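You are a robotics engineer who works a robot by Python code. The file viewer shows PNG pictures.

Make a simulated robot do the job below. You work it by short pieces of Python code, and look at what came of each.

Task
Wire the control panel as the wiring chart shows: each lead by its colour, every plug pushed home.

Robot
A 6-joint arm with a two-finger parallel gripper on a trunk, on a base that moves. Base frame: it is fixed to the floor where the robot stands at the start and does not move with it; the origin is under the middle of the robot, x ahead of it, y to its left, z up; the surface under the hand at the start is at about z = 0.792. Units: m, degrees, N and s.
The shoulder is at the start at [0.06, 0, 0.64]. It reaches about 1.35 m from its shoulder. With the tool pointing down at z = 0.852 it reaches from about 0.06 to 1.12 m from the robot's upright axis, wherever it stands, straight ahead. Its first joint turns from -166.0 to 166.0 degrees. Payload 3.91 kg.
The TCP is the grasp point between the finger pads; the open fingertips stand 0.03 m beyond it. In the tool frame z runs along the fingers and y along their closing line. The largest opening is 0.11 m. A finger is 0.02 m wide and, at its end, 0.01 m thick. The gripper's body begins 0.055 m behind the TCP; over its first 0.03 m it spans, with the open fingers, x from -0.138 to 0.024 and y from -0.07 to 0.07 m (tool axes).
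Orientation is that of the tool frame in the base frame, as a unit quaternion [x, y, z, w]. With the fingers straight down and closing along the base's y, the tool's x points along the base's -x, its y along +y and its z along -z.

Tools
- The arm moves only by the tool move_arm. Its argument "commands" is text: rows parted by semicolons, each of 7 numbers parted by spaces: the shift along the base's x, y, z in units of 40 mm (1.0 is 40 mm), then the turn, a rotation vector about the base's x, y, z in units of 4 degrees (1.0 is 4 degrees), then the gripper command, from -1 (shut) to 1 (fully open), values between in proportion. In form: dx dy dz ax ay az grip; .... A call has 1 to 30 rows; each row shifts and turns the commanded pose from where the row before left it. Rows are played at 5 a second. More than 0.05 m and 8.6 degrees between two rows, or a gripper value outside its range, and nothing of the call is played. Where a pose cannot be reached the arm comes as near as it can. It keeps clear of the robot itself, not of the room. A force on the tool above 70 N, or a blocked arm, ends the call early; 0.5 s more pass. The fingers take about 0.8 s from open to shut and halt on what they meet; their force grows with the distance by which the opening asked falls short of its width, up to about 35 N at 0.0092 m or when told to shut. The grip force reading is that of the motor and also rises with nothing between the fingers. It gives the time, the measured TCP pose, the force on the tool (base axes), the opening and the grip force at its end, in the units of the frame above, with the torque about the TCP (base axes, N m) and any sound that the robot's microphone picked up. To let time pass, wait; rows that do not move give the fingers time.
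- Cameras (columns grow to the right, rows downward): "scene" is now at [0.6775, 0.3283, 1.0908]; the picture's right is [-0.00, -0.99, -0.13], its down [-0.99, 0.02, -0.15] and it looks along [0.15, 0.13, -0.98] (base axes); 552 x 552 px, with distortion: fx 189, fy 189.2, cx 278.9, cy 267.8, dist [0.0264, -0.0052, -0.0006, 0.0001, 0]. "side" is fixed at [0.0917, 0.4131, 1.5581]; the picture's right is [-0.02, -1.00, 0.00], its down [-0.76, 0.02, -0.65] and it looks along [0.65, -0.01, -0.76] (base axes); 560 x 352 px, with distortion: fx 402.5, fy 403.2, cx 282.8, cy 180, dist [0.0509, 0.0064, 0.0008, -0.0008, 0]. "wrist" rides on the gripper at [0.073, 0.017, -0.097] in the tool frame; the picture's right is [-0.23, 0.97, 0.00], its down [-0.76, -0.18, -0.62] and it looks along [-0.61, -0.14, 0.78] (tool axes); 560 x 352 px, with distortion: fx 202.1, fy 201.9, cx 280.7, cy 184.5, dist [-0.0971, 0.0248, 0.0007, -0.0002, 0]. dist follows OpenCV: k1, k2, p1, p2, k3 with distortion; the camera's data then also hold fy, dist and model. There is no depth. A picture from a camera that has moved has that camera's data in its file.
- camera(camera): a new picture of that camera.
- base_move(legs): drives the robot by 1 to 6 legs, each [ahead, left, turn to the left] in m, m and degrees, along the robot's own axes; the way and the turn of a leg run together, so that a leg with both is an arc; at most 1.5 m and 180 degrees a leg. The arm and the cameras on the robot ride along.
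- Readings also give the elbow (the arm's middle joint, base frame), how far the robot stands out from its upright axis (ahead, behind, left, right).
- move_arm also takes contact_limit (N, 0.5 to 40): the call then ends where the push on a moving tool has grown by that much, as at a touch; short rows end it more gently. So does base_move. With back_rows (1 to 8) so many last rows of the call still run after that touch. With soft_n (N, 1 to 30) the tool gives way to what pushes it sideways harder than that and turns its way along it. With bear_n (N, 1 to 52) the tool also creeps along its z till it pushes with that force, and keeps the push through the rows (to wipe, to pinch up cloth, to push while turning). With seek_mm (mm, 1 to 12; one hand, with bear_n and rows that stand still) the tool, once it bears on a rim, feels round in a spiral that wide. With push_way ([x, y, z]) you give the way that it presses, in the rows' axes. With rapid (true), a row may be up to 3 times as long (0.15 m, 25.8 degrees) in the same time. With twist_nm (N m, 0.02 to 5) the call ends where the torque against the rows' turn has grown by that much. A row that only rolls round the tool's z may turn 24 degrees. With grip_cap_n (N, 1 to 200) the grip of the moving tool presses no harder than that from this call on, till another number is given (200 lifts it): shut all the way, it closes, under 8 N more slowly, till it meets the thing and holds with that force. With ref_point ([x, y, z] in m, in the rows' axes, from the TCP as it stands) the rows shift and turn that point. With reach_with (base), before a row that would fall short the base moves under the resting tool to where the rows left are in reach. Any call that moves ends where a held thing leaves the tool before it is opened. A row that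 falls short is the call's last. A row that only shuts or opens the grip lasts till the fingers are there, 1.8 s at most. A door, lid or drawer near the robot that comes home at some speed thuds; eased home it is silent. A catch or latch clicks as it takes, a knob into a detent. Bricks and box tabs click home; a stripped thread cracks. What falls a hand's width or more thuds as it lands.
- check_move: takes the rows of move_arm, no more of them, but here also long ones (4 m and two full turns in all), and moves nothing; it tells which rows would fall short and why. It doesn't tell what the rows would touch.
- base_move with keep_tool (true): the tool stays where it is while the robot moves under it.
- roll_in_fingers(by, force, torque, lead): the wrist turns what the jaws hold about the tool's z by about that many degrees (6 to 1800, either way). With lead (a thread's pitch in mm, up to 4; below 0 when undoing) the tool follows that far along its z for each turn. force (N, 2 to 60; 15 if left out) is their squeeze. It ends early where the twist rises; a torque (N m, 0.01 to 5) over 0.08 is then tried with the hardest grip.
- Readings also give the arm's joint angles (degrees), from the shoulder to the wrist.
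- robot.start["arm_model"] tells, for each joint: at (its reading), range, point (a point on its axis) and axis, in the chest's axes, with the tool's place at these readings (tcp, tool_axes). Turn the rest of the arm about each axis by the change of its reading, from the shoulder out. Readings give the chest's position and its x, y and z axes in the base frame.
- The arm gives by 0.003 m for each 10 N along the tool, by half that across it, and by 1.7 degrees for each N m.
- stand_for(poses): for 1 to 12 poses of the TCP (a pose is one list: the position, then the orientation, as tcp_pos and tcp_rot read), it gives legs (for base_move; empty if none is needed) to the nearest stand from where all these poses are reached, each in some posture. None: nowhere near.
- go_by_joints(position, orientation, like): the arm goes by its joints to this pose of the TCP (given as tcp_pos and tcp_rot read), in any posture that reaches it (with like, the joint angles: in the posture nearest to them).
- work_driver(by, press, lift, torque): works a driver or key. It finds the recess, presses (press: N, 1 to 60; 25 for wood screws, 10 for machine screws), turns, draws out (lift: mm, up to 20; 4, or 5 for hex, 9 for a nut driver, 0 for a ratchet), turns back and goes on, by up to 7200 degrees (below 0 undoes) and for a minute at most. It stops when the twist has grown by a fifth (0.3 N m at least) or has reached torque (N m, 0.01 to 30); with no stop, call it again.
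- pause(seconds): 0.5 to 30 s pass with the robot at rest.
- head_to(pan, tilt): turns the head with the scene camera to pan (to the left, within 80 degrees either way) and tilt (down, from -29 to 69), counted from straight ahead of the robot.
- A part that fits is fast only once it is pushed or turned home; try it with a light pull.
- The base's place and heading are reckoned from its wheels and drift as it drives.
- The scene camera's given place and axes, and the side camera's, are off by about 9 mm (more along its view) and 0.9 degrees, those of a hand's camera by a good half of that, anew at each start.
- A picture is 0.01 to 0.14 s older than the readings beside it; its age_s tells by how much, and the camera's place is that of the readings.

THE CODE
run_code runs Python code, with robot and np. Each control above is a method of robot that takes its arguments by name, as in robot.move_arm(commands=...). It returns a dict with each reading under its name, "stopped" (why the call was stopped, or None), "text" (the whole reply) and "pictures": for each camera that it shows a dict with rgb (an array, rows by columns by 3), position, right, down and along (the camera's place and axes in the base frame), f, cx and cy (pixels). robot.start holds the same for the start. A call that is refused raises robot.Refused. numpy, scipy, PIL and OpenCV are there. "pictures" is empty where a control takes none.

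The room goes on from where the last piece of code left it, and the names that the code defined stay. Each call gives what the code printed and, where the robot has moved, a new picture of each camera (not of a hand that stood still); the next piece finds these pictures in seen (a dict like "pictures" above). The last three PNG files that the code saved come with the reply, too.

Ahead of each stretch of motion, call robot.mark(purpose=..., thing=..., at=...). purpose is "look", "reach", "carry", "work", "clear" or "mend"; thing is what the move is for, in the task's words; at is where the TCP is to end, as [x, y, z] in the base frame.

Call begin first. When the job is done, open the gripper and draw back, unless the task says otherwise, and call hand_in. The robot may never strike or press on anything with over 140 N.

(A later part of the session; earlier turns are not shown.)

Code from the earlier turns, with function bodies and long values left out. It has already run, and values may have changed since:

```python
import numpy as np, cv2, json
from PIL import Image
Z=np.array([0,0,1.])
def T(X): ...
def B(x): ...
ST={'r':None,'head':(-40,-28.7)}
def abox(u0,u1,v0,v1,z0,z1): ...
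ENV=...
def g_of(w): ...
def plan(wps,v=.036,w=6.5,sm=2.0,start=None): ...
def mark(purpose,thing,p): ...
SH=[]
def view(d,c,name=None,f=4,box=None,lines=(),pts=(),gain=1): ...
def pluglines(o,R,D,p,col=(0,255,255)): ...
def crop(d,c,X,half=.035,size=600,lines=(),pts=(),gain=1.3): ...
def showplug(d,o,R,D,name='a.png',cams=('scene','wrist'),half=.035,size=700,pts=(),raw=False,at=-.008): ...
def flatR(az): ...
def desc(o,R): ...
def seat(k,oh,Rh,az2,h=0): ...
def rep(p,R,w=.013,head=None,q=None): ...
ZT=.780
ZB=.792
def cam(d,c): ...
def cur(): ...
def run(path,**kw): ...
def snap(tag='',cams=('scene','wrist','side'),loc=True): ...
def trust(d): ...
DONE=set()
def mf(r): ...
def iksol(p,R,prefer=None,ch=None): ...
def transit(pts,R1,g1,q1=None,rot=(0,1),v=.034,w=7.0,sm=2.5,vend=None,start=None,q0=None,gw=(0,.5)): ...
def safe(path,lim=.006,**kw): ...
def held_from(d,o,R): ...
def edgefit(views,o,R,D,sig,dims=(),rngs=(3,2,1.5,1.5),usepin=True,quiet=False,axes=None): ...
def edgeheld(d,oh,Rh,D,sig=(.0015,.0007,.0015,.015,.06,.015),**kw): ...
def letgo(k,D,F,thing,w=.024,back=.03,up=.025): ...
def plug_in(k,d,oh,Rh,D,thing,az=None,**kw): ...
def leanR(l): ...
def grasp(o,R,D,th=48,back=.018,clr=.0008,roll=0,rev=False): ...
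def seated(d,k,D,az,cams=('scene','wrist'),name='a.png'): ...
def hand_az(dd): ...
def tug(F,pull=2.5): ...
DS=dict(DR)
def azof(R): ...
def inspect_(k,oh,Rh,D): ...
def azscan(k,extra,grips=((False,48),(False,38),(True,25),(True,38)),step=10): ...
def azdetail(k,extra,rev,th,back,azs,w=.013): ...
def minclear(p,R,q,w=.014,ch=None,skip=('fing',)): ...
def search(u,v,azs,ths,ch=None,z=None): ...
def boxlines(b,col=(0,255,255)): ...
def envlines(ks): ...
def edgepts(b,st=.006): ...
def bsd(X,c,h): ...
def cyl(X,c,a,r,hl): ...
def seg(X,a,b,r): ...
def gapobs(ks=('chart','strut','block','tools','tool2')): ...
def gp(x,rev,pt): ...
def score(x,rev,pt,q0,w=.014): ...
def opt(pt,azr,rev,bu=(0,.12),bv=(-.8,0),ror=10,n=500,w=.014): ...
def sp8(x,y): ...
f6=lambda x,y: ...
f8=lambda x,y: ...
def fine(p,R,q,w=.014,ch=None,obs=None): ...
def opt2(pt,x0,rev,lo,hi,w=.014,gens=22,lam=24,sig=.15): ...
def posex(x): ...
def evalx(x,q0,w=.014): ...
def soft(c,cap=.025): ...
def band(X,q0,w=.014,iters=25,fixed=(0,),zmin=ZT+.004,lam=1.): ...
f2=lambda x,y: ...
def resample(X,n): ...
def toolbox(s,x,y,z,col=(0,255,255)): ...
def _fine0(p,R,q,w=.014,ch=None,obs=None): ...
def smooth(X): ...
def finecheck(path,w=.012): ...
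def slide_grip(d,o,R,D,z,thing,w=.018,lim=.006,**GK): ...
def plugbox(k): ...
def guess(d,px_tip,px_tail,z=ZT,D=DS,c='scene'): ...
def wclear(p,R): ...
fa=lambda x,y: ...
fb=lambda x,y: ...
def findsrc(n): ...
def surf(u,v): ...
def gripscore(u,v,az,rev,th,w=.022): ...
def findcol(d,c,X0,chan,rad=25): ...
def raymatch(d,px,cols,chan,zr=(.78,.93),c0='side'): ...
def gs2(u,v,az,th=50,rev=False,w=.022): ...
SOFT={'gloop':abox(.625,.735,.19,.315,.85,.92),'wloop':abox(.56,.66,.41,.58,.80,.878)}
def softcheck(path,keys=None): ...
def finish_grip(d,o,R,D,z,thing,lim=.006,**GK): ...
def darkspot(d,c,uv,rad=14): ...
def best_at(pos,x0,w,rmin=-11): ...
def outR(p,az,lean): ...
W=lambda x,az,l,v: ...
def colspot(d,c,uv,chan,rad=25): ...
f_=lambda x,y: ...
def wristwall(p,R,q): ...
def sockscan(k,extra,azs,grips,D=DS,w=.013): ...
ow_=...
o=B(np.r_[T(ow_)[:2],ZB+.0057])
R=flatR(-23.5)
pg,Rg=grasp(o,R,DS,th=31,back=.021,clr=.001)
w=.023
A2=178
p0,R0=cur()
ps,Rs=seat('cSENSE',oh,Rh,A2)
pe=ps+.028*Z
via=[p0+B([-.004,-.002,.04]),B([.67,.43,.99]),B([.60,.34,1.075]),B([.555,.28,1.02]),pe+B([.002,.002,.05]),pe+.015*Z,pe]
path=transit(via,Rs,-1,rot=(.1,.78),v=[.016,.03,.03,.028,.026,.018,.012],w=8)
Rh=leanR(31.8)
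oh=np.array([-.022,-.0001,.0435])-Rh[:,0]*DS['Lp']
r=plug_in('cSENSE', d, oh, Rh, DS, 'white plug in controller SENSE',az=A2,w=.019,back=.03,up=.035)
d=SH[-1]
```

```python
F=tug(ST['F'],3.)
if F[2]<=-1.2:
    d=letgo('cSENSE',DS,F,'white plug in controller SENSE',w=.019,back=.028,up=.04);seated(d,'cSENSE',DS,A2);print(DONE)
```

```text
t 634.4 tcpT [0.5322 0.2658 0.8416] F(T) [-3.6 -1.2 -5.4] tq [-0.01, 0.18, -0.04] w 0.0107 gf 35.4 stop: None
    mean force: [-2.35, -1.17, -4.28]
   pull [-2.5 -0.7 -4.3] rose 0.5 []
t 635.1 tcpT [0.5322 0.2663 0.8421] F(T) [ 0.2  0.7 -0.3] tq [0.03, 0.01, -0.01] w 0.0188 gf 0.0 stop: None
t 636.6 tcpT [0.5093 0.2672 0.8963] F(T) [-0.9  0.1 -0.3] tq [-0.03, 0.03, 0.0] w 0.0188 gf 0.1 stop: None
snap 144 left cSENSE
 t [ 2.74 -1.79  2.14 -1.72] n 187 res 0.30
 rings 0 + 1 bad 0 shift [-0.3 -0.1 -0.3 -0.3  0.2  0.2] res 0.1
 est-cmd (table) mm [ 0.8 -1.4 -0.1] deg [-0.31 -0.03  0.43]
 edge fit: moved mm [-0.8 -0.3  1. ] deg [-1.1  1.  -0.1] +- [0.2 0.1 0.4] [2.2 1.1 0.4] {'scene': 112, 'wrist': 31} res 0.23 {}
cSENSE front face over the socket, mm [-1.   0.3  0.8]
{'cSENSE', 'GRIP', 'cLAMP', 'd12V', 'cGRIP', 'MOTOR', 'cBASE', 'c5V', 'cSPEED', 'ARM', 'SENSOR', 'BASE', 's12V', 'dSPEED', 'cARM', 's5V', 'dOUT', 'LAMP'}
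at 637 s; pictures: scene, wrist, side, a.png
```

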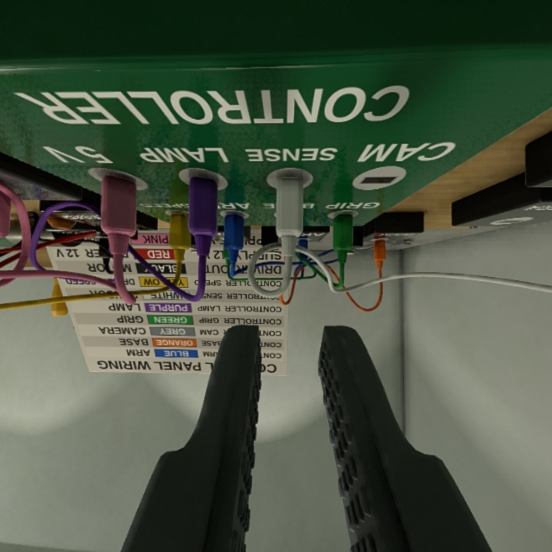

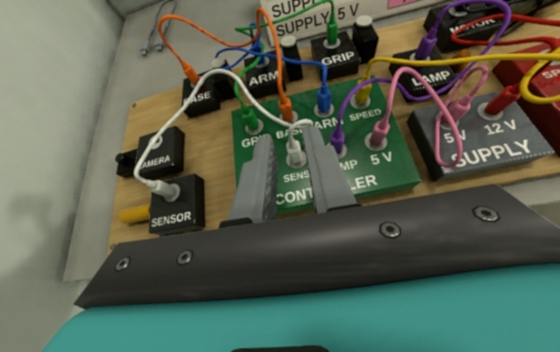

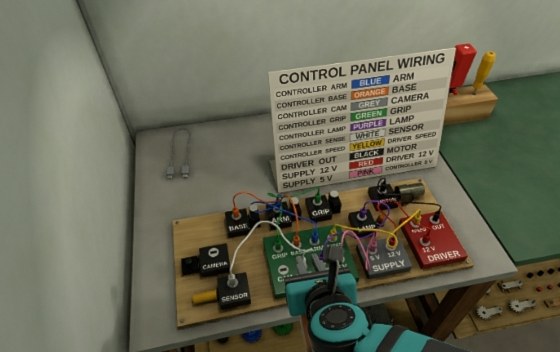

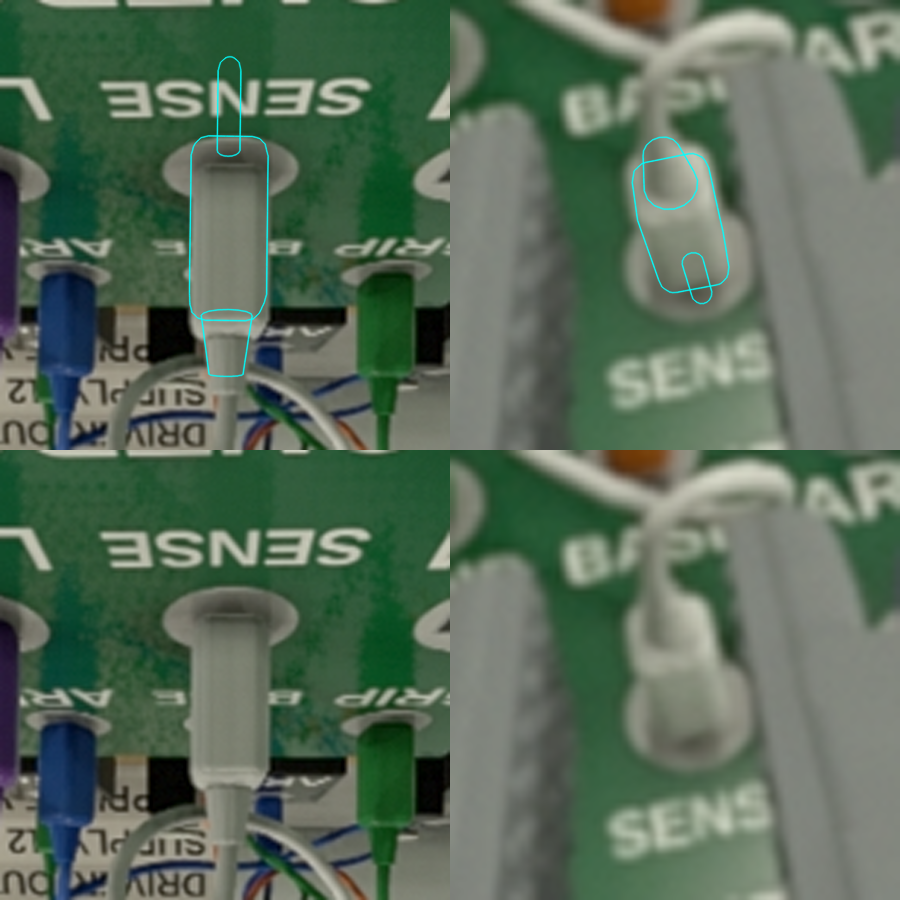

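```python
view(d,'scene','a.png',f=7,box=(80,150,330,270),gain=1.6)
print(findsrc('fit_t')[1]);print(findsrc('locate')[1]);print(findsrc('ring')[1]);print(findsrc('cam')[1])
```

```text
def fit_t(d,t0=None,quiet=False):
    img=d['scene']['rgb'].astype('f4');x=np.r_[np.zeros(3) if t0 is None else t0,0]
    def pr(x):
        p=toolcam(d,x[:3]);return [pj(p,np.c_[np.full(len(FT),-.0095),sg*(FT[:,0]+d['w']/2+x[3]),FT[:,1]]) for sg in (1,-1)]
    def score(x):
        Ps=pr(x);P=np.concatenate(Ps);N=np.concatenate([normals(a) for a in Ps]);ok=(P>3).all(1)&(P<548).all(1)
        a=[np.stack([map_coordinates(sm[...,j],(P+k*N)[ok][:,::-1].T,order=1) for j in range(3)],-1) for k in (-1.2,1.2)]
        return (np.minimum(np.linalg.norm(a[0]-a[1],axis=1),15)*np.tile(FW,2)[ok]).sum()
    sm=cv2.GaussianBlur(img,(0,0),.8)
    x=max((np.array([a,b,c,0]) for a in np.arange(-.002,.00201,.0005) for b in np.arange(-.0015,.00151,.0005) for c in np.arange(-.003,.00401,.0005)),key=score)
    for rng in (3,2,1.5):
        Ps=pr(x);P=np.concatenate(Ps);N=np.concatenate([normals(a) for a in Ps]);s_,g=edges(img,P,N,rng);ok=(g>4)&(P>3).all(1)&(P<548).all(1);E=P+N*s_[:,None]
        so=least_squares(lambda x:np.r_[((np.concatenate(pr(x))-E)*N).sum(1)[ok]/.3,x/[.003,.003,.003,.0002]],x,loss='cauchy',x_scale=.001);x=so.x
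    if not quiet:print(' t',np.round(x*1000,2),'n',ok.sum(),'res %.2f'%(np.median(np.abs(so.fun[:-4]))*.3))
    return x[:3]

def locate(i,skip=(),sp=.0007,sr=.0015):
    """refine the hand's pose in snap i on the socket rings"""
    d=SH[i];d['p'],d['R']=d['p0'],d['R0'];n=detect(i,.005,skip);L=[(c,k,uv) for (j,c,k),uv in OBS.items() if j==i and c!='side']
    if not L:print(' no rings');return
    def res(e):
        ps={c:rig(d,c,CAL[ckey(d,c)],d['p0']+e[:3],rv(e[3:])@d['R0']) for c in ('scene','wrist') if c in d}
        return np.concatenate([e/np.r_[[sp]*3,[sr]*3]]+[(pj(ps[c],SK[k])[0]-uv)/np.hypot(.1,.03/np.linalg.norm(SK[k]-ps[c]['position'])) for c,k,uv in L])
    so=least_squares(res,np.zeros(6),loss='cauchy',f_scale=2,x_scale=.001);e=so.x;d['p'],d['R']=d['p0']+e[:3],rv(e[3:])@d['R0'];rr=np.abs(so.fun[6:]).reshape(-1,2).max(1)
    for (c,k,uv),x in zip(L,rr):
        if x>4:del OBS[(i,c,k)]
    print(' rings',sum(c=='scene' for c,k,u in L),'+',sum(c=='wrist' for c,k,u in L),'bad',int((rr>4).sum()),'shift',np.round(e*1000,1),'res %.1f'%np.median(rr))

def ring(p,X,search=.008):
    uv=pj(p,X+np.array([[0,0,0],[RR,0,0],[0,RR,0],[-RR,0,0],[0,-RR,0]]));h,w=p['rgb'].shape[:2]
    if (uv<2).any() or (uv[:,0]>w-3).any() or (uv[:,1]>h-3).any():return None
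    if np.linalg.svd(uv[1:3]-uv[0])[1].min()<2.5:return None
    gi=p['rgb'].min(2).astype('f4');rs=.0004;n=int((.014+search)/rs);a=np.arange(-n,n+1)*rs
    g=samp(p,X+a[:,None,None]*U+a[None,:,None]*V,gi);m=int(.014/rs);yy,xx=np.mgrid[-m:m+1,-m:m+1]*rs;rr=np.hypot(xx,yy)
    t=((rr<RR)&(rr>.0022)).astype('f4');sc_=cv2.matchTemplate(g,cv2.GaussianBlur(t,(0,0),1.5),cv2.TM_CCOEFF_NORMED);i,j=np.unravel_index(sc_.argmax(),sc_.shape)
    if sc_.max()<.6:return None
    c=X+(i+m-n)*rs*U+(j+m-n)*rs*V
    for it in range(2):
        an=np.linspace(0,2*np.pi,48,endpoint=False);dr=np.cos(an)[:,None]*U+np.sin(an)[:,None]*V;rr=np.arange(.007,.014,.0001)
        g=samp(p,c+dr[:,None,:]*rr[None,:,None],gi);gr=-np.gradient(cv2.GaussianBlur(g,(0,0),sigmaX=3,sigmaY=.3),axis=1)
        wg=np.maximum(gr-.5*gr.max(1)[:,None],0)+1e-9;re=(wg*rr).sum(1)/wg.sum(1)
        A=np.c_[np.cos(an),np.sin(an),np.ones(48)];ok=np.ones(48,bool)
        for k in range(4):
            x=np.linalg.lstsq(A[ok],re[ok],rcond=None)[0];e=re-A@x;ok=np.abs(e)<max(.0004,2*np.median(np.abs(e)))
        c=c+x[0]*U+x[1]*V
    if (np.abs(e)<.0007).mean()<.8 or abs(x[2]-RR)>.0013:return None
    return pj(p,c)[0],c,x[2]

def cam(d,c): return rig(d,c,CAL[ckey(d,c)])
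at 637 s; pictures: a.png
```

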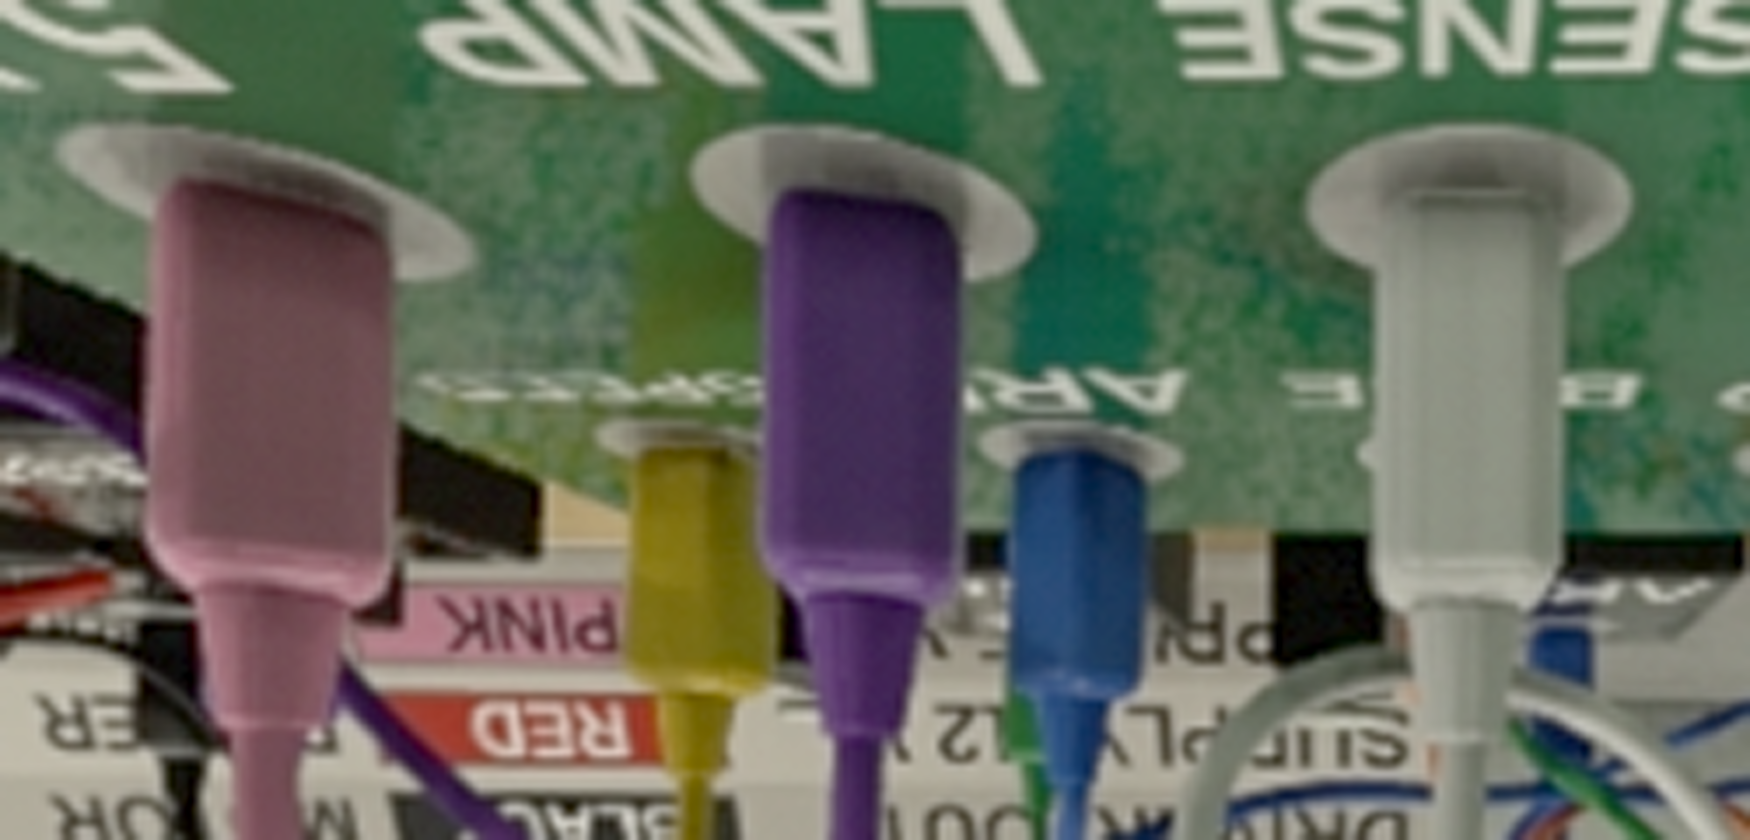

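```python
DU=dict(DS);DU.update(W=.0175,H=.0114,L=.0255,Lp=.011,pw=.012,ph=.0045)
vs=[(SH[134],'scene'),(SH[101],'scene'),(SH[101],'wrist'),(SH[135],'scene'),(SH[140],'scene')]
og,Rg1,DU2=edgefit(vs,B([.887,.4895,ZT+.0057]),flatR(175),DU,[.003,.003,.0003,.01,.01,.05],dims=('W','L','Lp','pw','ph','H'),rngs=(4,3,2,1.5));desc(og,Rg1)
ims=[crop(s,c,og-.005*Rg1[:,0],.03,360,pluglines(og,Rg1,DU2,cam(s,c)),gain=1.6) for s,c in vs]
og2,Rg2,_=edgefit([vs[0],vs[2],vs[4]],B([.891,.527,ZT+.0057]),flatR(178),DU2,[.003,.003,.0003,.01,.01,.05],rngs=(4,3,2,1.5));desc(og2,Rg2)
ims2=[crop(s,c,og2-.005*Rg2[:,0],.03,360,pluglines(og2,Rg2,DU2,cam(s,c)),gain=1.6) for s,c in vs];Image.fromarray(np.vstack([np.hstack(ims),np.hstack(ims2)])).save('a.png')
for rev,th in ((True,0),(True,10),(True,20),(True,-15),(True,-25)):
    pg,Rg=grasp(og,flatR(azof(Rg1)),DU2,th=th,back=.022 if th>=0 else .003,rev=rev);so=iksol(pg,Rg);print(rev,th,len(so),end='')
    if so:rep(pg,Rg,.028,q=so[0])
    else:print()
```

```text
edge fit: moved mm [-0.7 -0.5 -1.3] deg [-0.6 -0.  -1.4] +- [0.2 0.1 0.1] [0.5 0.4 0.3] {'scene': 527, 'wrist': 69} res 0.23 {'W': 16.9, 'L': 26.5, 'Lp': 10.13, 'pw': 11.09, 'ph': 6.8, 'H': 11.78}
 plug front [0.8877 0.4899 0.7844] az 173.6 pitch 0.0 roll -0.6
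 edge fit: moved mm [-0.3 -1.1 -0.7] deg [-0.4 -0.  -4.2] +- [0.2 0.2 0.2] [0.5 0.3 0.4] {'scene': 210, 'wrist': 76} res 0.26 {}
 plug front [0.8913 0.5281 0.785 ] az 173.8 pitch 0.0 roll -0.4
True 0 1 q [-42.  42.  56.   0.  82.  37.] err 0.0000 {'fing': '-3 grey1'}
True 10 1 q [-41.  47.  48.   6.  93.  36.] err 0.0000 {'fing': '-3 grey1', 'head': '52 table', 'neck': '59 wallB'}
True 20 1 q [-39.  52.  39.  12. 106.  36.] err 0.0000 {'fing': '-4 grey1', 'wrist': '47 wallB', 'head': '39 table', 'neck': '35 wallB', 'fore0': '59 PcLAMP', 'upper': '41 PcLAMP'}
True -15 1 q [-44.  36.  67. -10.  65.  43.] err 0.0000 {'fing': '-4 grey1'}
True -25 2 q [-46.  33.  73. -20.  56.  50.] err 0.0000 {'fing': '-4 grey1'}
at 637 s; pictures: a.png
```

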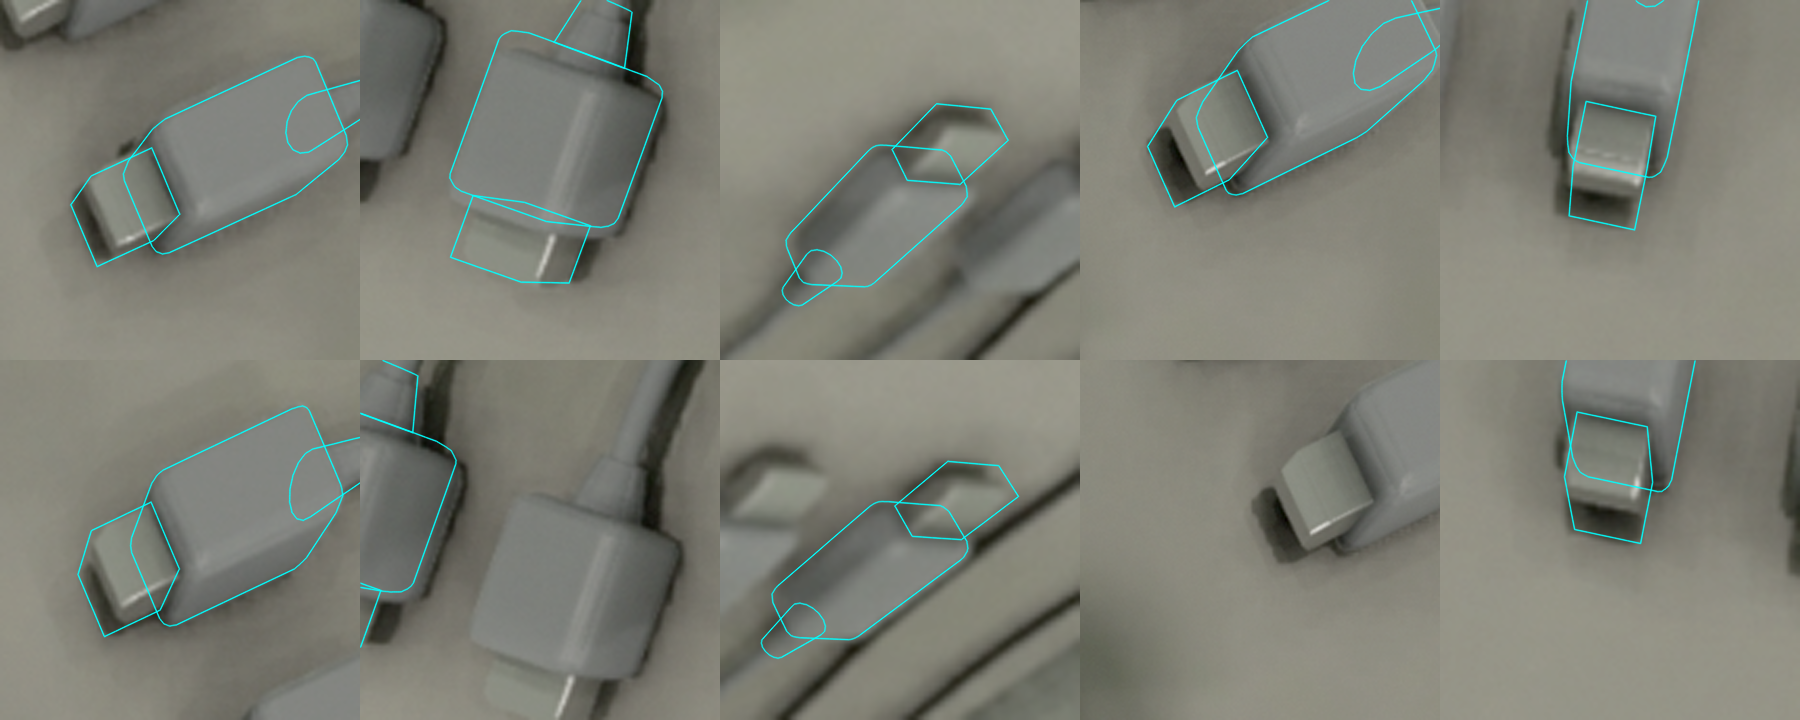

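```python
ENV.pop('grey1',None)
DU.update(W=.017,H=.0114,L=.0255,Lp=.011,pw=.012,ph=.0045)
SOFT['gloop']=abox(.54,.76,.19,.40,.84,.925);SOFT['wloop']=abox(.54,.66,.26,.42,.84,.90)
GK=dict(th=15,back=.023,rev=True)
o=B([.8865,.49,ZT+.0057]);R=flatR(174)
pg,Rg=grasp(o,R,DU,**GK);ph=pg+.04*Z
d=SH[144];d['t']=SH[143]['t'];trust(d);p0,R0=cur()
path=transit([B([.505,.28,.96]),B([.60,.38,1.03]),B([.79,.46,.98]),ph+.025*Z,ph],Rg,g_of(.027),rot=(.1,.8),v=[.026,.034,.036,.028,.014],w=8)
softcheck(path)
if safe(path,.012):
    mark('reach','first grey plug',ph);r=run(path+[path[-1]]);d=snap('above grey 1')
    o,R,D2=edgefit([(d,'scene'),(d,'wrist')],o,R,DU,[.003,.003,.0003,.01,.01,.05],dims=('W','L','Lp','pw'),rngs=(5,4,3,2,1.5));desc(o,R);showplug(d,o,R,D2,size=450,raw=True)
```

```text
soft: {'gloop': '-0 fing@0', 'wloop': '-0 fing@0'}
37 rows; ikerr 0.0000 q end [-40.  50.  38.   9. 104.  36.] max dq [1. 3. 4. 4. 3. 6.] | J5 [ 41. 107.]
  clear: {'fing': '29 PcSENSE@0', 'neck': '46 wallB@33'}
t 645.1 tcpT [0.9077 0.4874 0.8529] F(T) [ 0.1  0.2 -0.4] tq [-0.01, -0.01, 0.01] w 0.0267 gf 0.0 stop: None
snap 145 above grey 1
 t [ 0.02  1.63  1.57 -0.07] n 198 res 0.37
 no rings
 est-cmd (table) mm [-0.   0.5  0.2] deg [ 0.    0.26 -0.16]
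 edge fit: moved mm [-0.7 -0.1 -0.1] deg [-0.   0.2 -0. ] +- [0.2 0.1 0.2] [0.5 0.5 0.3] {'scene': 116, 'wrist': 82} res 0.09 {'W': 18.31, 'L': 25.84, 'Lp': 8.97, 'pw': 12.23}
 plug front [0.8872 0.49   0.7856] az 174.0 pitch -0.2 roll -0.0
at 645 s; pictures: scene, wrist, side, a.png
```

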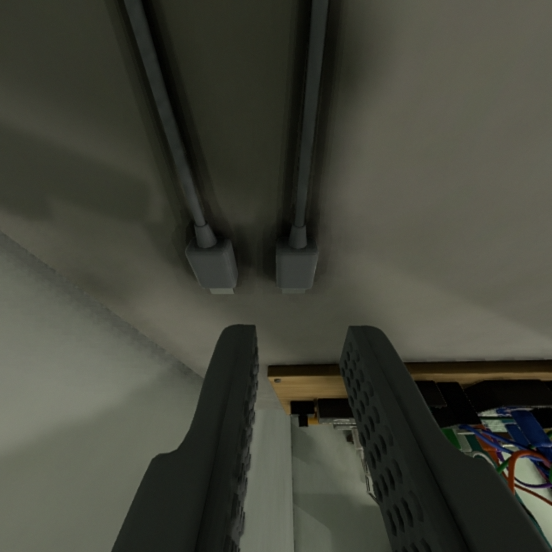

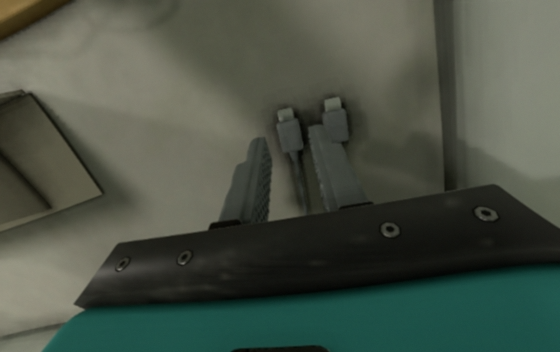

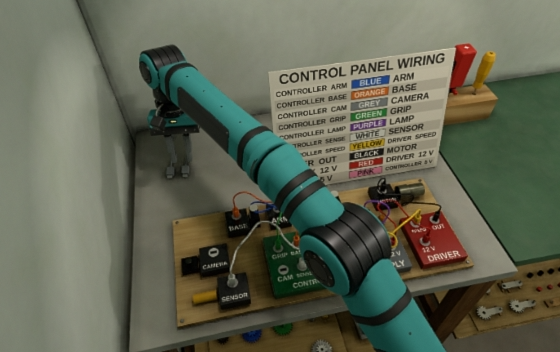

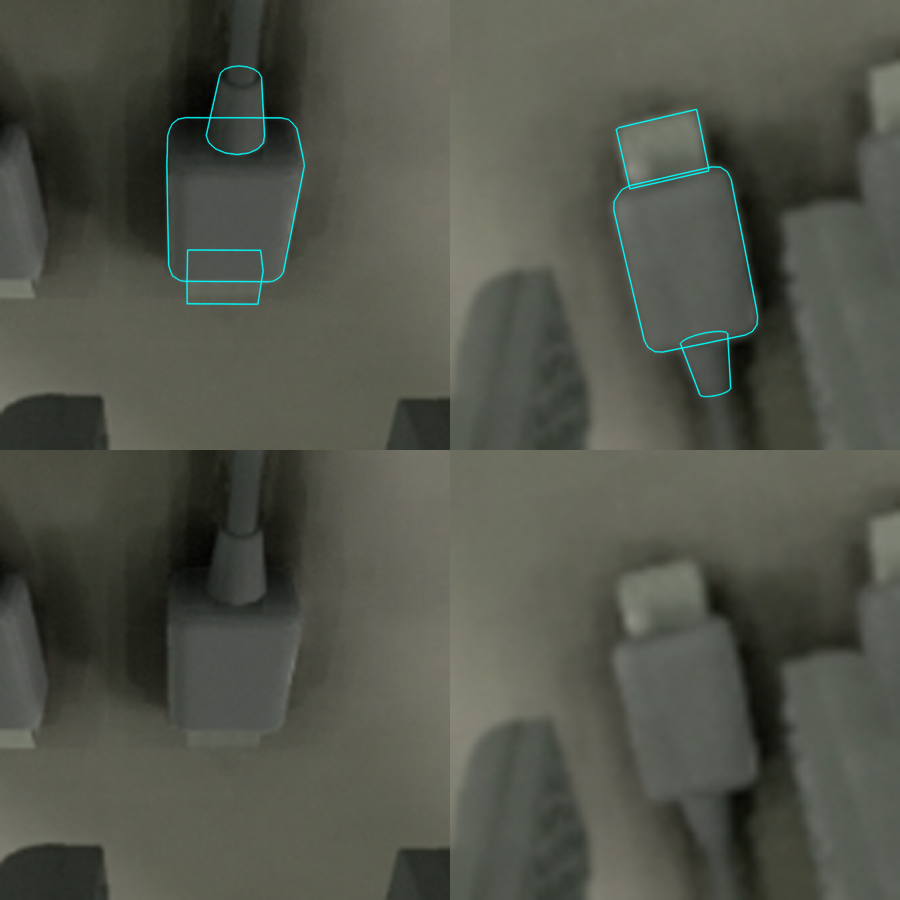

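```python
for n in ['take','finish_grip','grasp','intool','held_from','transit','safe','run','over','inspect_','plug_in','letgo','tug','seat','sockscan']:
    try:
        print(findsrc(n))
    except Exception as e:
        print(n,'ERR',e)
print(DU); print(D2); print(GK); print(o,R)
```

```text
(99, "def take(d,o,R,D,z,thing,w=.024,**GK):\n    o=o.copy();o[2]=z+D['H']/2;R=flatR(azof(R))\n    x=down_and_close(d,o,R,D,w=w,thing=thing,**GK)\n    if x is None:return None\n    d=snap(thing+' closed');oh,Rh=held_from(d,o,R);edgeheld(d,oh,Rh,D,sig=(.002,.0005,.0004,.01,.015,.01));showplug(d,d['p']+d['R']@oh,d['R']@Rh,D,size=450,raw=True);return d,oh,Rh\n")
None
(51, 'def grasp(o,R,D,th=48,back=.018,clr=.0008,roll=0,rev=False):\n    """rev: head camera on the cable\'s side. back: from the front face to the lower fingertip corner"""\n    a,b,c=R.T;t=np.radians(th);z=-np.cos(t)*c+np.sin(t)*a;x=(-np.cos(t)*a-np.sin(t)*c)*(-1 if rev else 1);Rt=np.c_[x,np.cross(z,x),z]\n    ap=o-back*a-(D[\'H\']/2-clr)*c\n    if roll:Q=rv(a*np.radians(roll));Rt=Q@Rt;ap=o+Q@(ap-o)\n    return ap-Rt@[.01*(1 if th>=0 else -1)*(-1 if rev else 1),0,.03],Rt\n')
(16, 'def intool(p,Rt,o,R): return Rt.T@(o-p),Rt.T@R\n')
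(45, "def held_from(d,o,R):\n    oh,Rh=intool(d['p'],d['R'],o,R);l=np.degrees(np.arctan2(Rh[2,0],-Rh[0,0]));oh[1]=0;print(' held',np.round(oh*1000,1),'lean %.1f'%l);return oh,leanR(l)\n")
(43, 'def transit(pts,R1,g1,q1=None,rot=(0,1),v=.034,w=7.0,sm=2.5,vend=None,start=None,q0=None,gw=(0,.5)):\n    """positions through pts; the hand turns as its joints would, between the fractions rot of the time"""\n    p0,R0=start or cur();P=np.array([p0]+list(pts));q0=ik(p0,R0,curq() if q0 is None else q0)[0]\n    if q1 is None:\n        so=iksol(P[-1],R1,q0)\n        if not so:raise ValueError(\'no posture\')\n        q1=so[0]\n    ss=np.linspace(0,1,25);Rs=[fk(q0+s_*(q1-q0))[1] for s_ in ss];Rs[0],Rs[-1]=R0,R1;Rs=Rot.from_matrix(Rs)\n    an=np.r_[0,np.cumsum(np.degrees((Rs[1:]*Rs[:-1].inv()).magnitude())+1e-6)];sl=Slerp(an/an[-1],Rs)\n    vs=np.full(len(P)-1,v) if np.isscalar(v) else np.array(v,float)\n    if vend:vs[-1]=vend\n    ts=np.r_[0,np.cumsum(np.linalg.norm(np.diff(P,axis=0),axis=1)/vs+1e-6)];n=int(np.ceil(max(ts[-1],an[-1]/w/(rot[1]-rot[0]))+sm));Tt=n-sm;ts/=ts[-1];out=[]\n    for k in range(1,n+1):\n        tt=np.clip((k-np.linspace(0,sm,15))/Tt,0,1)\n        out.append((np.array([np.interp(tt,ts,P[:,j]).mean() for j in range(3)]),sl(np.clip((tt-rot[0])/(rot[1]-rot[0]),0,1)).mean().as_matrix(),float(ST[\'g\']+(g1-ST[\'g\'])*np.clip((tt-gw[0])/(gw[1]-gw[0]),0,1).mean())))\n    out[-1]=(P[-1],R1,g1);return out\n')
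(43, "def safe(path,lim=.006,**kw):\n    em,wst,q=check(path,**kw);bad=[(k,x) for k,x in wst.items() if x[0]<(lim if k!='fing' else -.0015)]\n    if em>.002 or bad:print('NOT SAFE',em,bad);return False\n    t=robot.check_move(commands='; '.join(rows_of(path)[:30]))['text']\n    if 'every row is in reach' not in t:print(t);return False\n    return True\n")
(39, "def run(path,**kw):\n    rs=rows_of(path);k=int(np.ceil(len(rs)/30));n=int(np.ceil(len(rs)/k))\n    for i in range(0,len(rs),n):\n        r=upd(robot.move_arm(commands='; '.join(rs[i:i+n]),**kw));last=path[min(i+n,len(rs))-1];ST['g']=last[2];ST['est']=(last[0],last[1])\n        if r['stopped'] or any(x in kw for x in ('bear_n','soft_n')):ST['est']=None\n        if r['stopped']:break\n    brief(r);return r\n")
(100, "def over(k,d,oh,Rh,D,az2,via,thing,rot=(.18,.85),lim=.006,v=None,q1=None,lift=.04):\n    trust(d);p0,R0=cur();ps,Rs=seat(k,oh,Rh,az2);pe=ps+(D['Lp']+.014)*Z;print('to',T(pe))\n    pts=[p0+lift*Z]+[B(x) for x in via]+[pe+.015*Z,pe]\n    path=transit(pts,Rs,-1,rot=rot,v=v or [.018]+[.032]*len(via)+[.028,.014],q1=q1)\n    if not safe(path,lim):return None\n    mark('carry',thing,pe);r=run(path+[path[-1]]);return inspect_(k,oh,Rh,D)\n")
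(100, "def inspect_(k,oh,Rh,D):\n    d=snap('above '+k);o2,R2=edgeheld(d,oh,Rh,D);showplug(d,d['p']+d['R']@o2,d['R']@R2,D,size=450,raw=True,at=0)\n    print('tip-socket',T(d['p']+d['R']@(o2+R2[:,0]*D['Lp'])-SK[k])*1000,'prior tip',np.round((oh+Rh[:,0]*D['Lp'])*1000,1));return d,o2,R2\n")
(47, "def plug_in(k,d,oh,Rh,D,thing,az=None,**kw):\n    F,h,snapd=enter(k,d,oh,Rh,D,thing,az)\n    if F[2]>7.5 or np.linalg.norm(F[:2])>7:print('not in the mouth?');return False\n    F,h,sn=push(F,h);snapd|=sn\n    for i in range(3):\n        if snapd and F[2]>9 or F[2]>22 or np.linalg.norm(F[:2])>9:break\n        F,h,sn=push(F,h,.002);snapd|=sn\n    if not snapd:print('no snap');ST['F']=F;return False\n    F=tug(F);ST['F']=F\n    if F[2]>-1.2:F=tug(F);ST['F']=F\n    if F[2]>-1.2:print('no hold felt');return False\n    letgo(k,D,F,thing,**kw);return True\n")
(47, "def letgo(k,D,F,thing,w=.024,back=.03,up=.025):\n    p,R=cur();p=p+B([0,0,F[2]/3200]);pb=p-back*R[:,2]+up*Z;mark('clear',thing,pb)\n    r=run([(p,R,-1),(p,R,g_of(w))]);r=run(plan([(pb,R,g_of(w),.018)],sm=1.5));plugged(k,D)\n    d=snap('left '+k);c=R[:,2]*[-1,-1,0];c/=np.linalg.norm(c)\n    showplug(d,SK[k],np.c_[-Z,np.cross(c,-Z),c],D,cams=('scene','wrist'),size=450,half=.035,raw=True,at=-.012);return d\n")
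(81, "def tug(F,pull=2.5):\n    k,oh,D,ps=ST['seat'];p,R=cur();kz=1/(R[2,2]**2/3000+(1-R[2,2]**2)/4100);z0=meas()[0][2]\n    p1=p+B(np.r_[np.clip(F[:2]/9000,-.0007,.0007),(F[2]+pull)/kz]);path=line(p1,step=.003);r=run(path+[path[-1]]*3);F=mf(r);rose=meas()[0][2]-z0\n    print('   pull',np.round(F,1),'rose %.1f'%(rose*1000),heard(r));return F\n")
(16, 'def seat(k,oh,Rh,az2,h=0):\n    """tool pose that puts the plug\'s front face h above socket k, the hand toward az2"""\n    a=B([np.cos(np.radians(az2)),np.sin(np.radians(az2)),0]);Rw=np.c_[-Z,np.cross(a,-Z),a];Rt=Rw@Rh.T\n    return SK[k]+h*Z-Rt@oh,Rt\n')
None
{'L': 0.0255, 'W': 0.017, 'H': 0.0114, 'S': 0.009, 'r1': 0.0039, 'r2': 0.0026, 'rp': 0.00175, 'Lp': 0.011, 'r': 0.0025, 'hue': (0.33, 0.225), 'hs': 2.5, 'pw': 0.012, 'ph': 0.0045}
{'L': 0.02584442886703347, 'W': 0.018307522216783785, 'H': 0.0114, 'S': 0.009, 'r1': 0.0039, 'r2': 0.0026, 'rp': 0.00175, 'Lp': 0.00897249403116505, 'r': 0.0025, 'hue': (0.33, 0.225), 'hs': 2.5, 'pw': 0.012226285432702646, 'ph': 0.0045}
{'th': 15, 'back': 0.023, 'rev': True}
[0.774  0.6544 0.7856] [[-0.9957  0.0922 -0.0041]
 [-0.0922 -0.9957 -0.0008]
 [-0.0041 -0.0004  1.    ]]
at 645 s; pictures: none, as the robot has not moved
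```

```python
import inspect
for n in ['down_and_close','check','plan','line','enter','push','edgeheld','edgefit','showplug','snap','trust','clear','gs2','guess','outR','flatR','leanR','holdR','rep','softcheck','view','top','crop','plugged','seated','wristwall']:
    try:
        s=findsrc(n)
        print(n, s[1] if s else None)
    except Exception as e:
        print(n,'ERR',e)
print([ (e if isinstance(e,str) else e) for e in ENV] if not isinstance(ENV,dict) else ENV.keys())
```

```text
np.degrees(np.arctan2(Rh[2,0],-Rh[0,0])),np.degrees(Rh[1,0]),np.degrees(Rh[1,2])),'tip',np.round((oh+Rh[:,0]*D['Lp'])*1000,1));return oh,Rh

edgefit def edgefit(views,o,R,D,sig,dims=(),rngs=(3,2,1.5,1.5),usepin=True,quiet=False,axes=None):
    A=R.copy() if axes is None else axes;sig=np.r_[sig,[.001]*len(dims)];x=np.zeros(6+len(dims))
    def pose(x):
        D2=dict(D);D2.update({k:float(D[k]+x[6+i]) for i,k in enumerate(dims)});return o+A@x[:3],rv(A@x[3:6])@R,D2
    for rng in rngs:
        o1,R1,D1=pose(x);pp=plugparts(D1);dat=[]
        for d,c in views:
            p=cam(d,c);img=np.sqrt(p['rgb'].astype('f4')+4)*16;pr=[pj(p,o1+P@R1.T) for P in pp];h,w=img.shape[:2]
            if min(a.min() for a in pr)<-500:continue
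            for j in range(3 if usepin else 2):
                ix=hull(pr[j]);H=pr[j][ix];E=np.roll(H,-1,0)-H;l=np.linalg.norm(E,axis=1);cs=np.r_[0,np.cumsum(l)];s_=np.arange(.3,cs[-1],1.5);k=np.searchsorted(cs,s_)-1;f=(s_-cs[k])/l[k]
                ia,ib=ix[k],ix[(k+1)%len(ix)];P=H[k]+E[k]*f[:,None];N=np.c_[E[k,1],-E[k,0]]/l[k,None]
                if ((H.mean(0)-P)*N).sum(1).mean()>0:N=-N
                Xl=pp[j][ia]*(1-f[:,None])+pp[j][ib]*f[:,None];ok=(P>3).all(1)&(P<[w-4,h-4]).all(1)
                for j2 in range(3):
                    if j2!=j:ok&=hsd(pr[j2],P)>1.2
                if j==1:ok&=Xl[:,0]>-D1['L']-D1['S']+.001
                if j==0:ok&=hsd(pj(p,o1+np.r_[_circ(-D1['L']-D1['S'],.003),_circ(-D1['L']-D1['S']-.006,.004)]@R1.T),P)>0
                dist=np.linalg.norm(o1+Xl@R1.T-p['position'],axis=1)
                if c!='side':
                    for m in (0,2):ok&=~(fingerhit(d,p,P+m*N)<dist+(.002 if m==0 else .004))
                if ok.sum()<2:continue
                s2,g=edges(img,P[ok],N[ok],rng);k2=g>5
                if k2.sum()<2:continue
                # ends of the plug count more than its long sides
                ax=pj(p,o1+np.array([[0,0,0],[-.02,0,0]])@R1.T);ax=ax[0]-ax[1];ax/=np.linalg.norm(ax)+1e-9;wt=(.45+.55*np.abs(N[ok]@ax))*np.minimum(1,g/15)*(1 if j==0 else .6)
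                dat.append((p,j,ia[ok][k2],ib[ok][k2],f[ok][k2],(P[ok]+N[ok]*s2[:,None])[k2],N[ok][k2],wt[k2],c))
        def res(x):
            o2,R2,D2=pose(x);pp=plugparts(D2);r=[x/sig*1.0]
            for p,j,ia,ib,f,E,N,wt,c in dat:r.append(((pj(p,o2+(pp[j][ia]*(1-f[:,None])+pp[j][ib]*f[:,None])@R2.T)-E)*N).sum(1)*wt/.4)
            return np.concatenate(r)
        n0=len(x)
        def loss(z):
            rho=np.vstack([np.log1p(z),1/(1+z),-1/(1+z)**2]);rho[0,:n0]=z[:n0];rho[1,:n0]=1;rho[2,:n0]=0;return rho
        so=least_squares(res,x,x_scale=np.minimum(sig,np.r_[[.001]*3,[.05]*3,[.001]*len(dims)]),max_nfev=20,jac=lambda x:_jac(res,x),loss=loss);x=so.x
    if not quiet:
        sd_=np.sqrt(np.diag(np.linalg.inv(so.jac.T@so.jac)));n={}
        for t_ in dat:n[t_[-1]]=n.get(t_[-1],0)+len(t_[4])
        print(' edge fit: moved mm',np.round(x[:3]*1000,1),'deg',np.round(np.degrees(x[3:6]),1),'+-',np.round(sd_[:3]*1000,1),np.round(np.degrees(sd_[3:6]),1),n,'res %.2f'%(np.median(np.abs(so.fun[n0:]))*.4),{k:round(pose(x)[2][k]*1000,2) for k in dims})
    return pose(x)

showplug def showplug(d,o,R,D,name='a.png',cams=('scene','wrist'),half=.035,size=700,pts=(),raw=False,at=-.008):
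    ims=[crop(d,c,o+at*R[:,0],half,size,pluglines(o,R,D,cam(d,c)),pts) for c in cams];im=np.hstack(ims)
    if raw:im=np.vstack([im,np.hstack([crop(d,c,o+at*R[:,0],half,size) for c in cams])])
    Image.fromarray(im).save(name)

snap def snap(tag='',cams=('scene','wrist','side'),loc=True):
    p,R=meas();d={'tag':tag,'p':p,'R':R,'head':ST['head'],'w':ST['r']['grip_width'],'r':{k:v for k,v in ST['r'].items() if k!='pictures'},'cmd':ST.get('est')}
    for c in cams:d[c]=robot.camera(camera=c)['pictures'][c]
    SH.append(d);print('snap',len(SH)-1,tag);fuse(d)
    if 'scene' in d and abs(d['head'][0])<5 and d['head'][1]>20:d['t']=fit_t(d)-TREF
    if loc:locate(len(SH)-1,skip=DONE)
    if d['cmd'] is not None:print(' est-cmd (table) mm',np.round(T(d['p']-d['cmd'][0])*1000,1),'deg',np.round(np.degrees(T(Rot.from_matrix(d['R']@d['cmd'][1].T).as_rotvec())),2))
    return d

trust def trust(d): ST['est']=(d['p'],d['R'])

clear def clear(p,R,q=None,w=.03,head=None,ch=None):
    parts={k:(p+P@R.T,r) for k,(P,r) in handpts(w,head or ST['head']).items()}
    if q is not None:
        _,_,pts,_=fk(q,ch);s_=np.linspace(0,1,26)[:,None];parts['fore']=(pts[3]+s_*(pts[4]-pts[3]),.046);parts['fore0']=(pts[2]+s_[::2]*(pts[3]-pts[2]),.062);parts['upper']=(pts[1]+s_*(pts[2]-pts[1]),.08)
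    out={}
    for k,(P,r) in parts.items():
        X=T(P);out[k]=min((float(sdf(X,b).min()-r),n) for n,b in ENV.items())
    return out

gs2 None
guess def guess(d,px_tip,px_tail,z=ZT,D=DS,c='scene'):
    p=cam(d,c);a=np.ravel(onz(p,px_tip,z+D['H']/2));b=np.ravel(onz(p,px_tail,z+D['H']/2));e=T(a-b);R=flatR(np.degrees(np.arctan2(e[1],e[0])));return a-D['Lp']*R[:,0],R

outR None
flatR def flatR(az):
    a=B([np.cos(np.radians(az)),np.sin(np.radians(az)),0]);return np.c_[a,np.cross(Z,a),Z]

leanR def leanR(l):
    a=np.array([-np.cos(np.radians(l)),0,np.sin(np.radians(l))]);c=np.array([-a[2],0,a[0]])*(1 if l<=90 else -1);return np.c_[a,np.cross(c,a),c]

holdR def holdR(az2,psi,Rh):
    """tool turn for a plug that hangs psi deg from upright, its tip toward the hand's side az2"""
    a=B([np.cos(np.radians(az2)),np.sin(np.radians(az2)),0]);t=np.radians(psi);x=-np.cos(t)*Z+np.sin(t)*a;c=np.cos(t)*a+np.sin(t)*Z
    return np.c_[x,np.cross(c,x),c]@Rh.T

rep def rep(p,R,w=.013,head=None,q=None):
    q,e=ik(p,R,curq() if q is None else q);print(' q',np.round(q),'err %.4f'%e,{k:'%.0f %s'%(d*1000,n) for k,(d,n) in clear(p,R,q,w,head).items() if d<.06});return q

softcheck None
view def view(d,c,name=None,f=4,box=None,lines=(),pts=(),gain=1):
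    p=cam(d,c);img=p['rgb'];x0=y0=0
    if box is not None:x0,y0,x1,y1=box;img=img[y0:y1,x0:x1]
    if gain!=1:img=(255*(img/255.)**(1/gain)).astype('u1')
    im=cv2.resize(np.ascontiguousarray(img),None,fx=f,fy=f,interpolation=cv2.INTER_CUBIC)
    tr=lambda X:((pj(p,X)-[x0,y0]+.5)*f-.5)
    for L,col in lines:
        L=np.array(L);Ld=np.concatenate([np.linspace(a,b,6) for a,b in zip(L[:-1],L[1:])]);cv2.polylines(im,[np.round(tr(Ld)*8).astype('i4')],False,col,1,cv2.LINE_AA,3)
    for X,col in pts:
        q=np.round(tr(X)[0]).astype(int);cv2.drawMarker(im,(int(q[0]),int(q[1])),col,cv2.MARKER_CROSS,11,1)
    if name:Image.fromarray(im).save(name)
    return im

top def top(p,z,box,name,res=0.0006,step=0.05):
    im=grid(ortho(p,z,*box,res),*box,res,step);Image.fromarray(im).save(name);return im

crop def crop(d,c,X,half=.035,size=600,lines=(),pts=(),gain=1.3):
    p=cam(d,c);uv=pj(p,X)[0];h,w=p['rgb'].shape[:2];n=int(np.clip(half*p['f']/max(.03,(X-p['position'])@p['along']),12,min(h,w)//2))
    x0=int(np.clip(uv[0]-n,0,w-2*n));y0=int(np.clip(uv[1]-n,0,h-2*n));f=size/(2*n)
    im=view(d,c,None,f,(x0,y0,x0+2*n,y0+2*n),lines,pts,gain);im=cv2.resize(im,(size,size)) if im.shape[:2]!=(size,size) else im
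    CR[c]=(x0,y0,f);return im

plugged def plugged(k,D):
    DONE.add(k);c=T(SK[k]);ENV['P'+k]=abox(c[0]-.008,c[0]+.008,c[1]-.008,c[1]+.008,ZS,ZS+D['L']+D['S']+.006)

seated def seated(d,k,D,az,cams=('scene','wrist'),name='a.png'):
    c=B([np.cos(np.radians(az)),np.sin(np.radians(az)),0]);R=np.c_[-Z,np.cross(c,-Z),c]
    o,R2,_=edgefit([(d,c_) for c_ in cams],SK[k].copy(),R,D,[.002,.0004,.0004,.1,.02,.02],usepin=False);print(k,'front face over the socket, mm',np.round(T(o-SK[k])*1000,1))
    return o,R2

wristwall None
dict_keys(['table', 'board', 'wallL', 'wallB', 'chart', 'chartfoot', 'strut', 'ctrl', 'supply', 'driver', 'lamp', 'bulb', 'motor', 'mot2', 'gripb', 'armb', 'baseb', 'sv1', 'sv2', 'sv3', 'cam', 'cam2', 'sensor', 'sens2', 'table2', 'block', 'tools', 'Pd12V', 'Ps12V', 'tool2', 'Ps5V', 'Pc5V', 'PLAMP', 'PcLAMP', 'bar', 'nose', 'PdSPEED', 'PcSPEED', 'PSENSOR', 'PGRIP', 'PcGRIP', 'PARM', 'PcARM', 'PdOUT', 'PMOTOR', 'PcBASE', 'PBASE', 'lens', 'PcSENSE'])
at 645 s; pictures: none, as the robot has not moved
```

```python
from PIL import Image
for c in ['scene','side','wrist']:
    r=robot.camera(camera=c)
    im=Image.fromarray(r['pictures'][c]['rgb'])
    im=im.resize((im.width*2,im.height*2),Image.LANCZOS)
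    im.save(f'/tmp/now_{c}.png')
```

```text
at 645 s; pictures: now_scene.png, now_side.png, now_wrist.png
```

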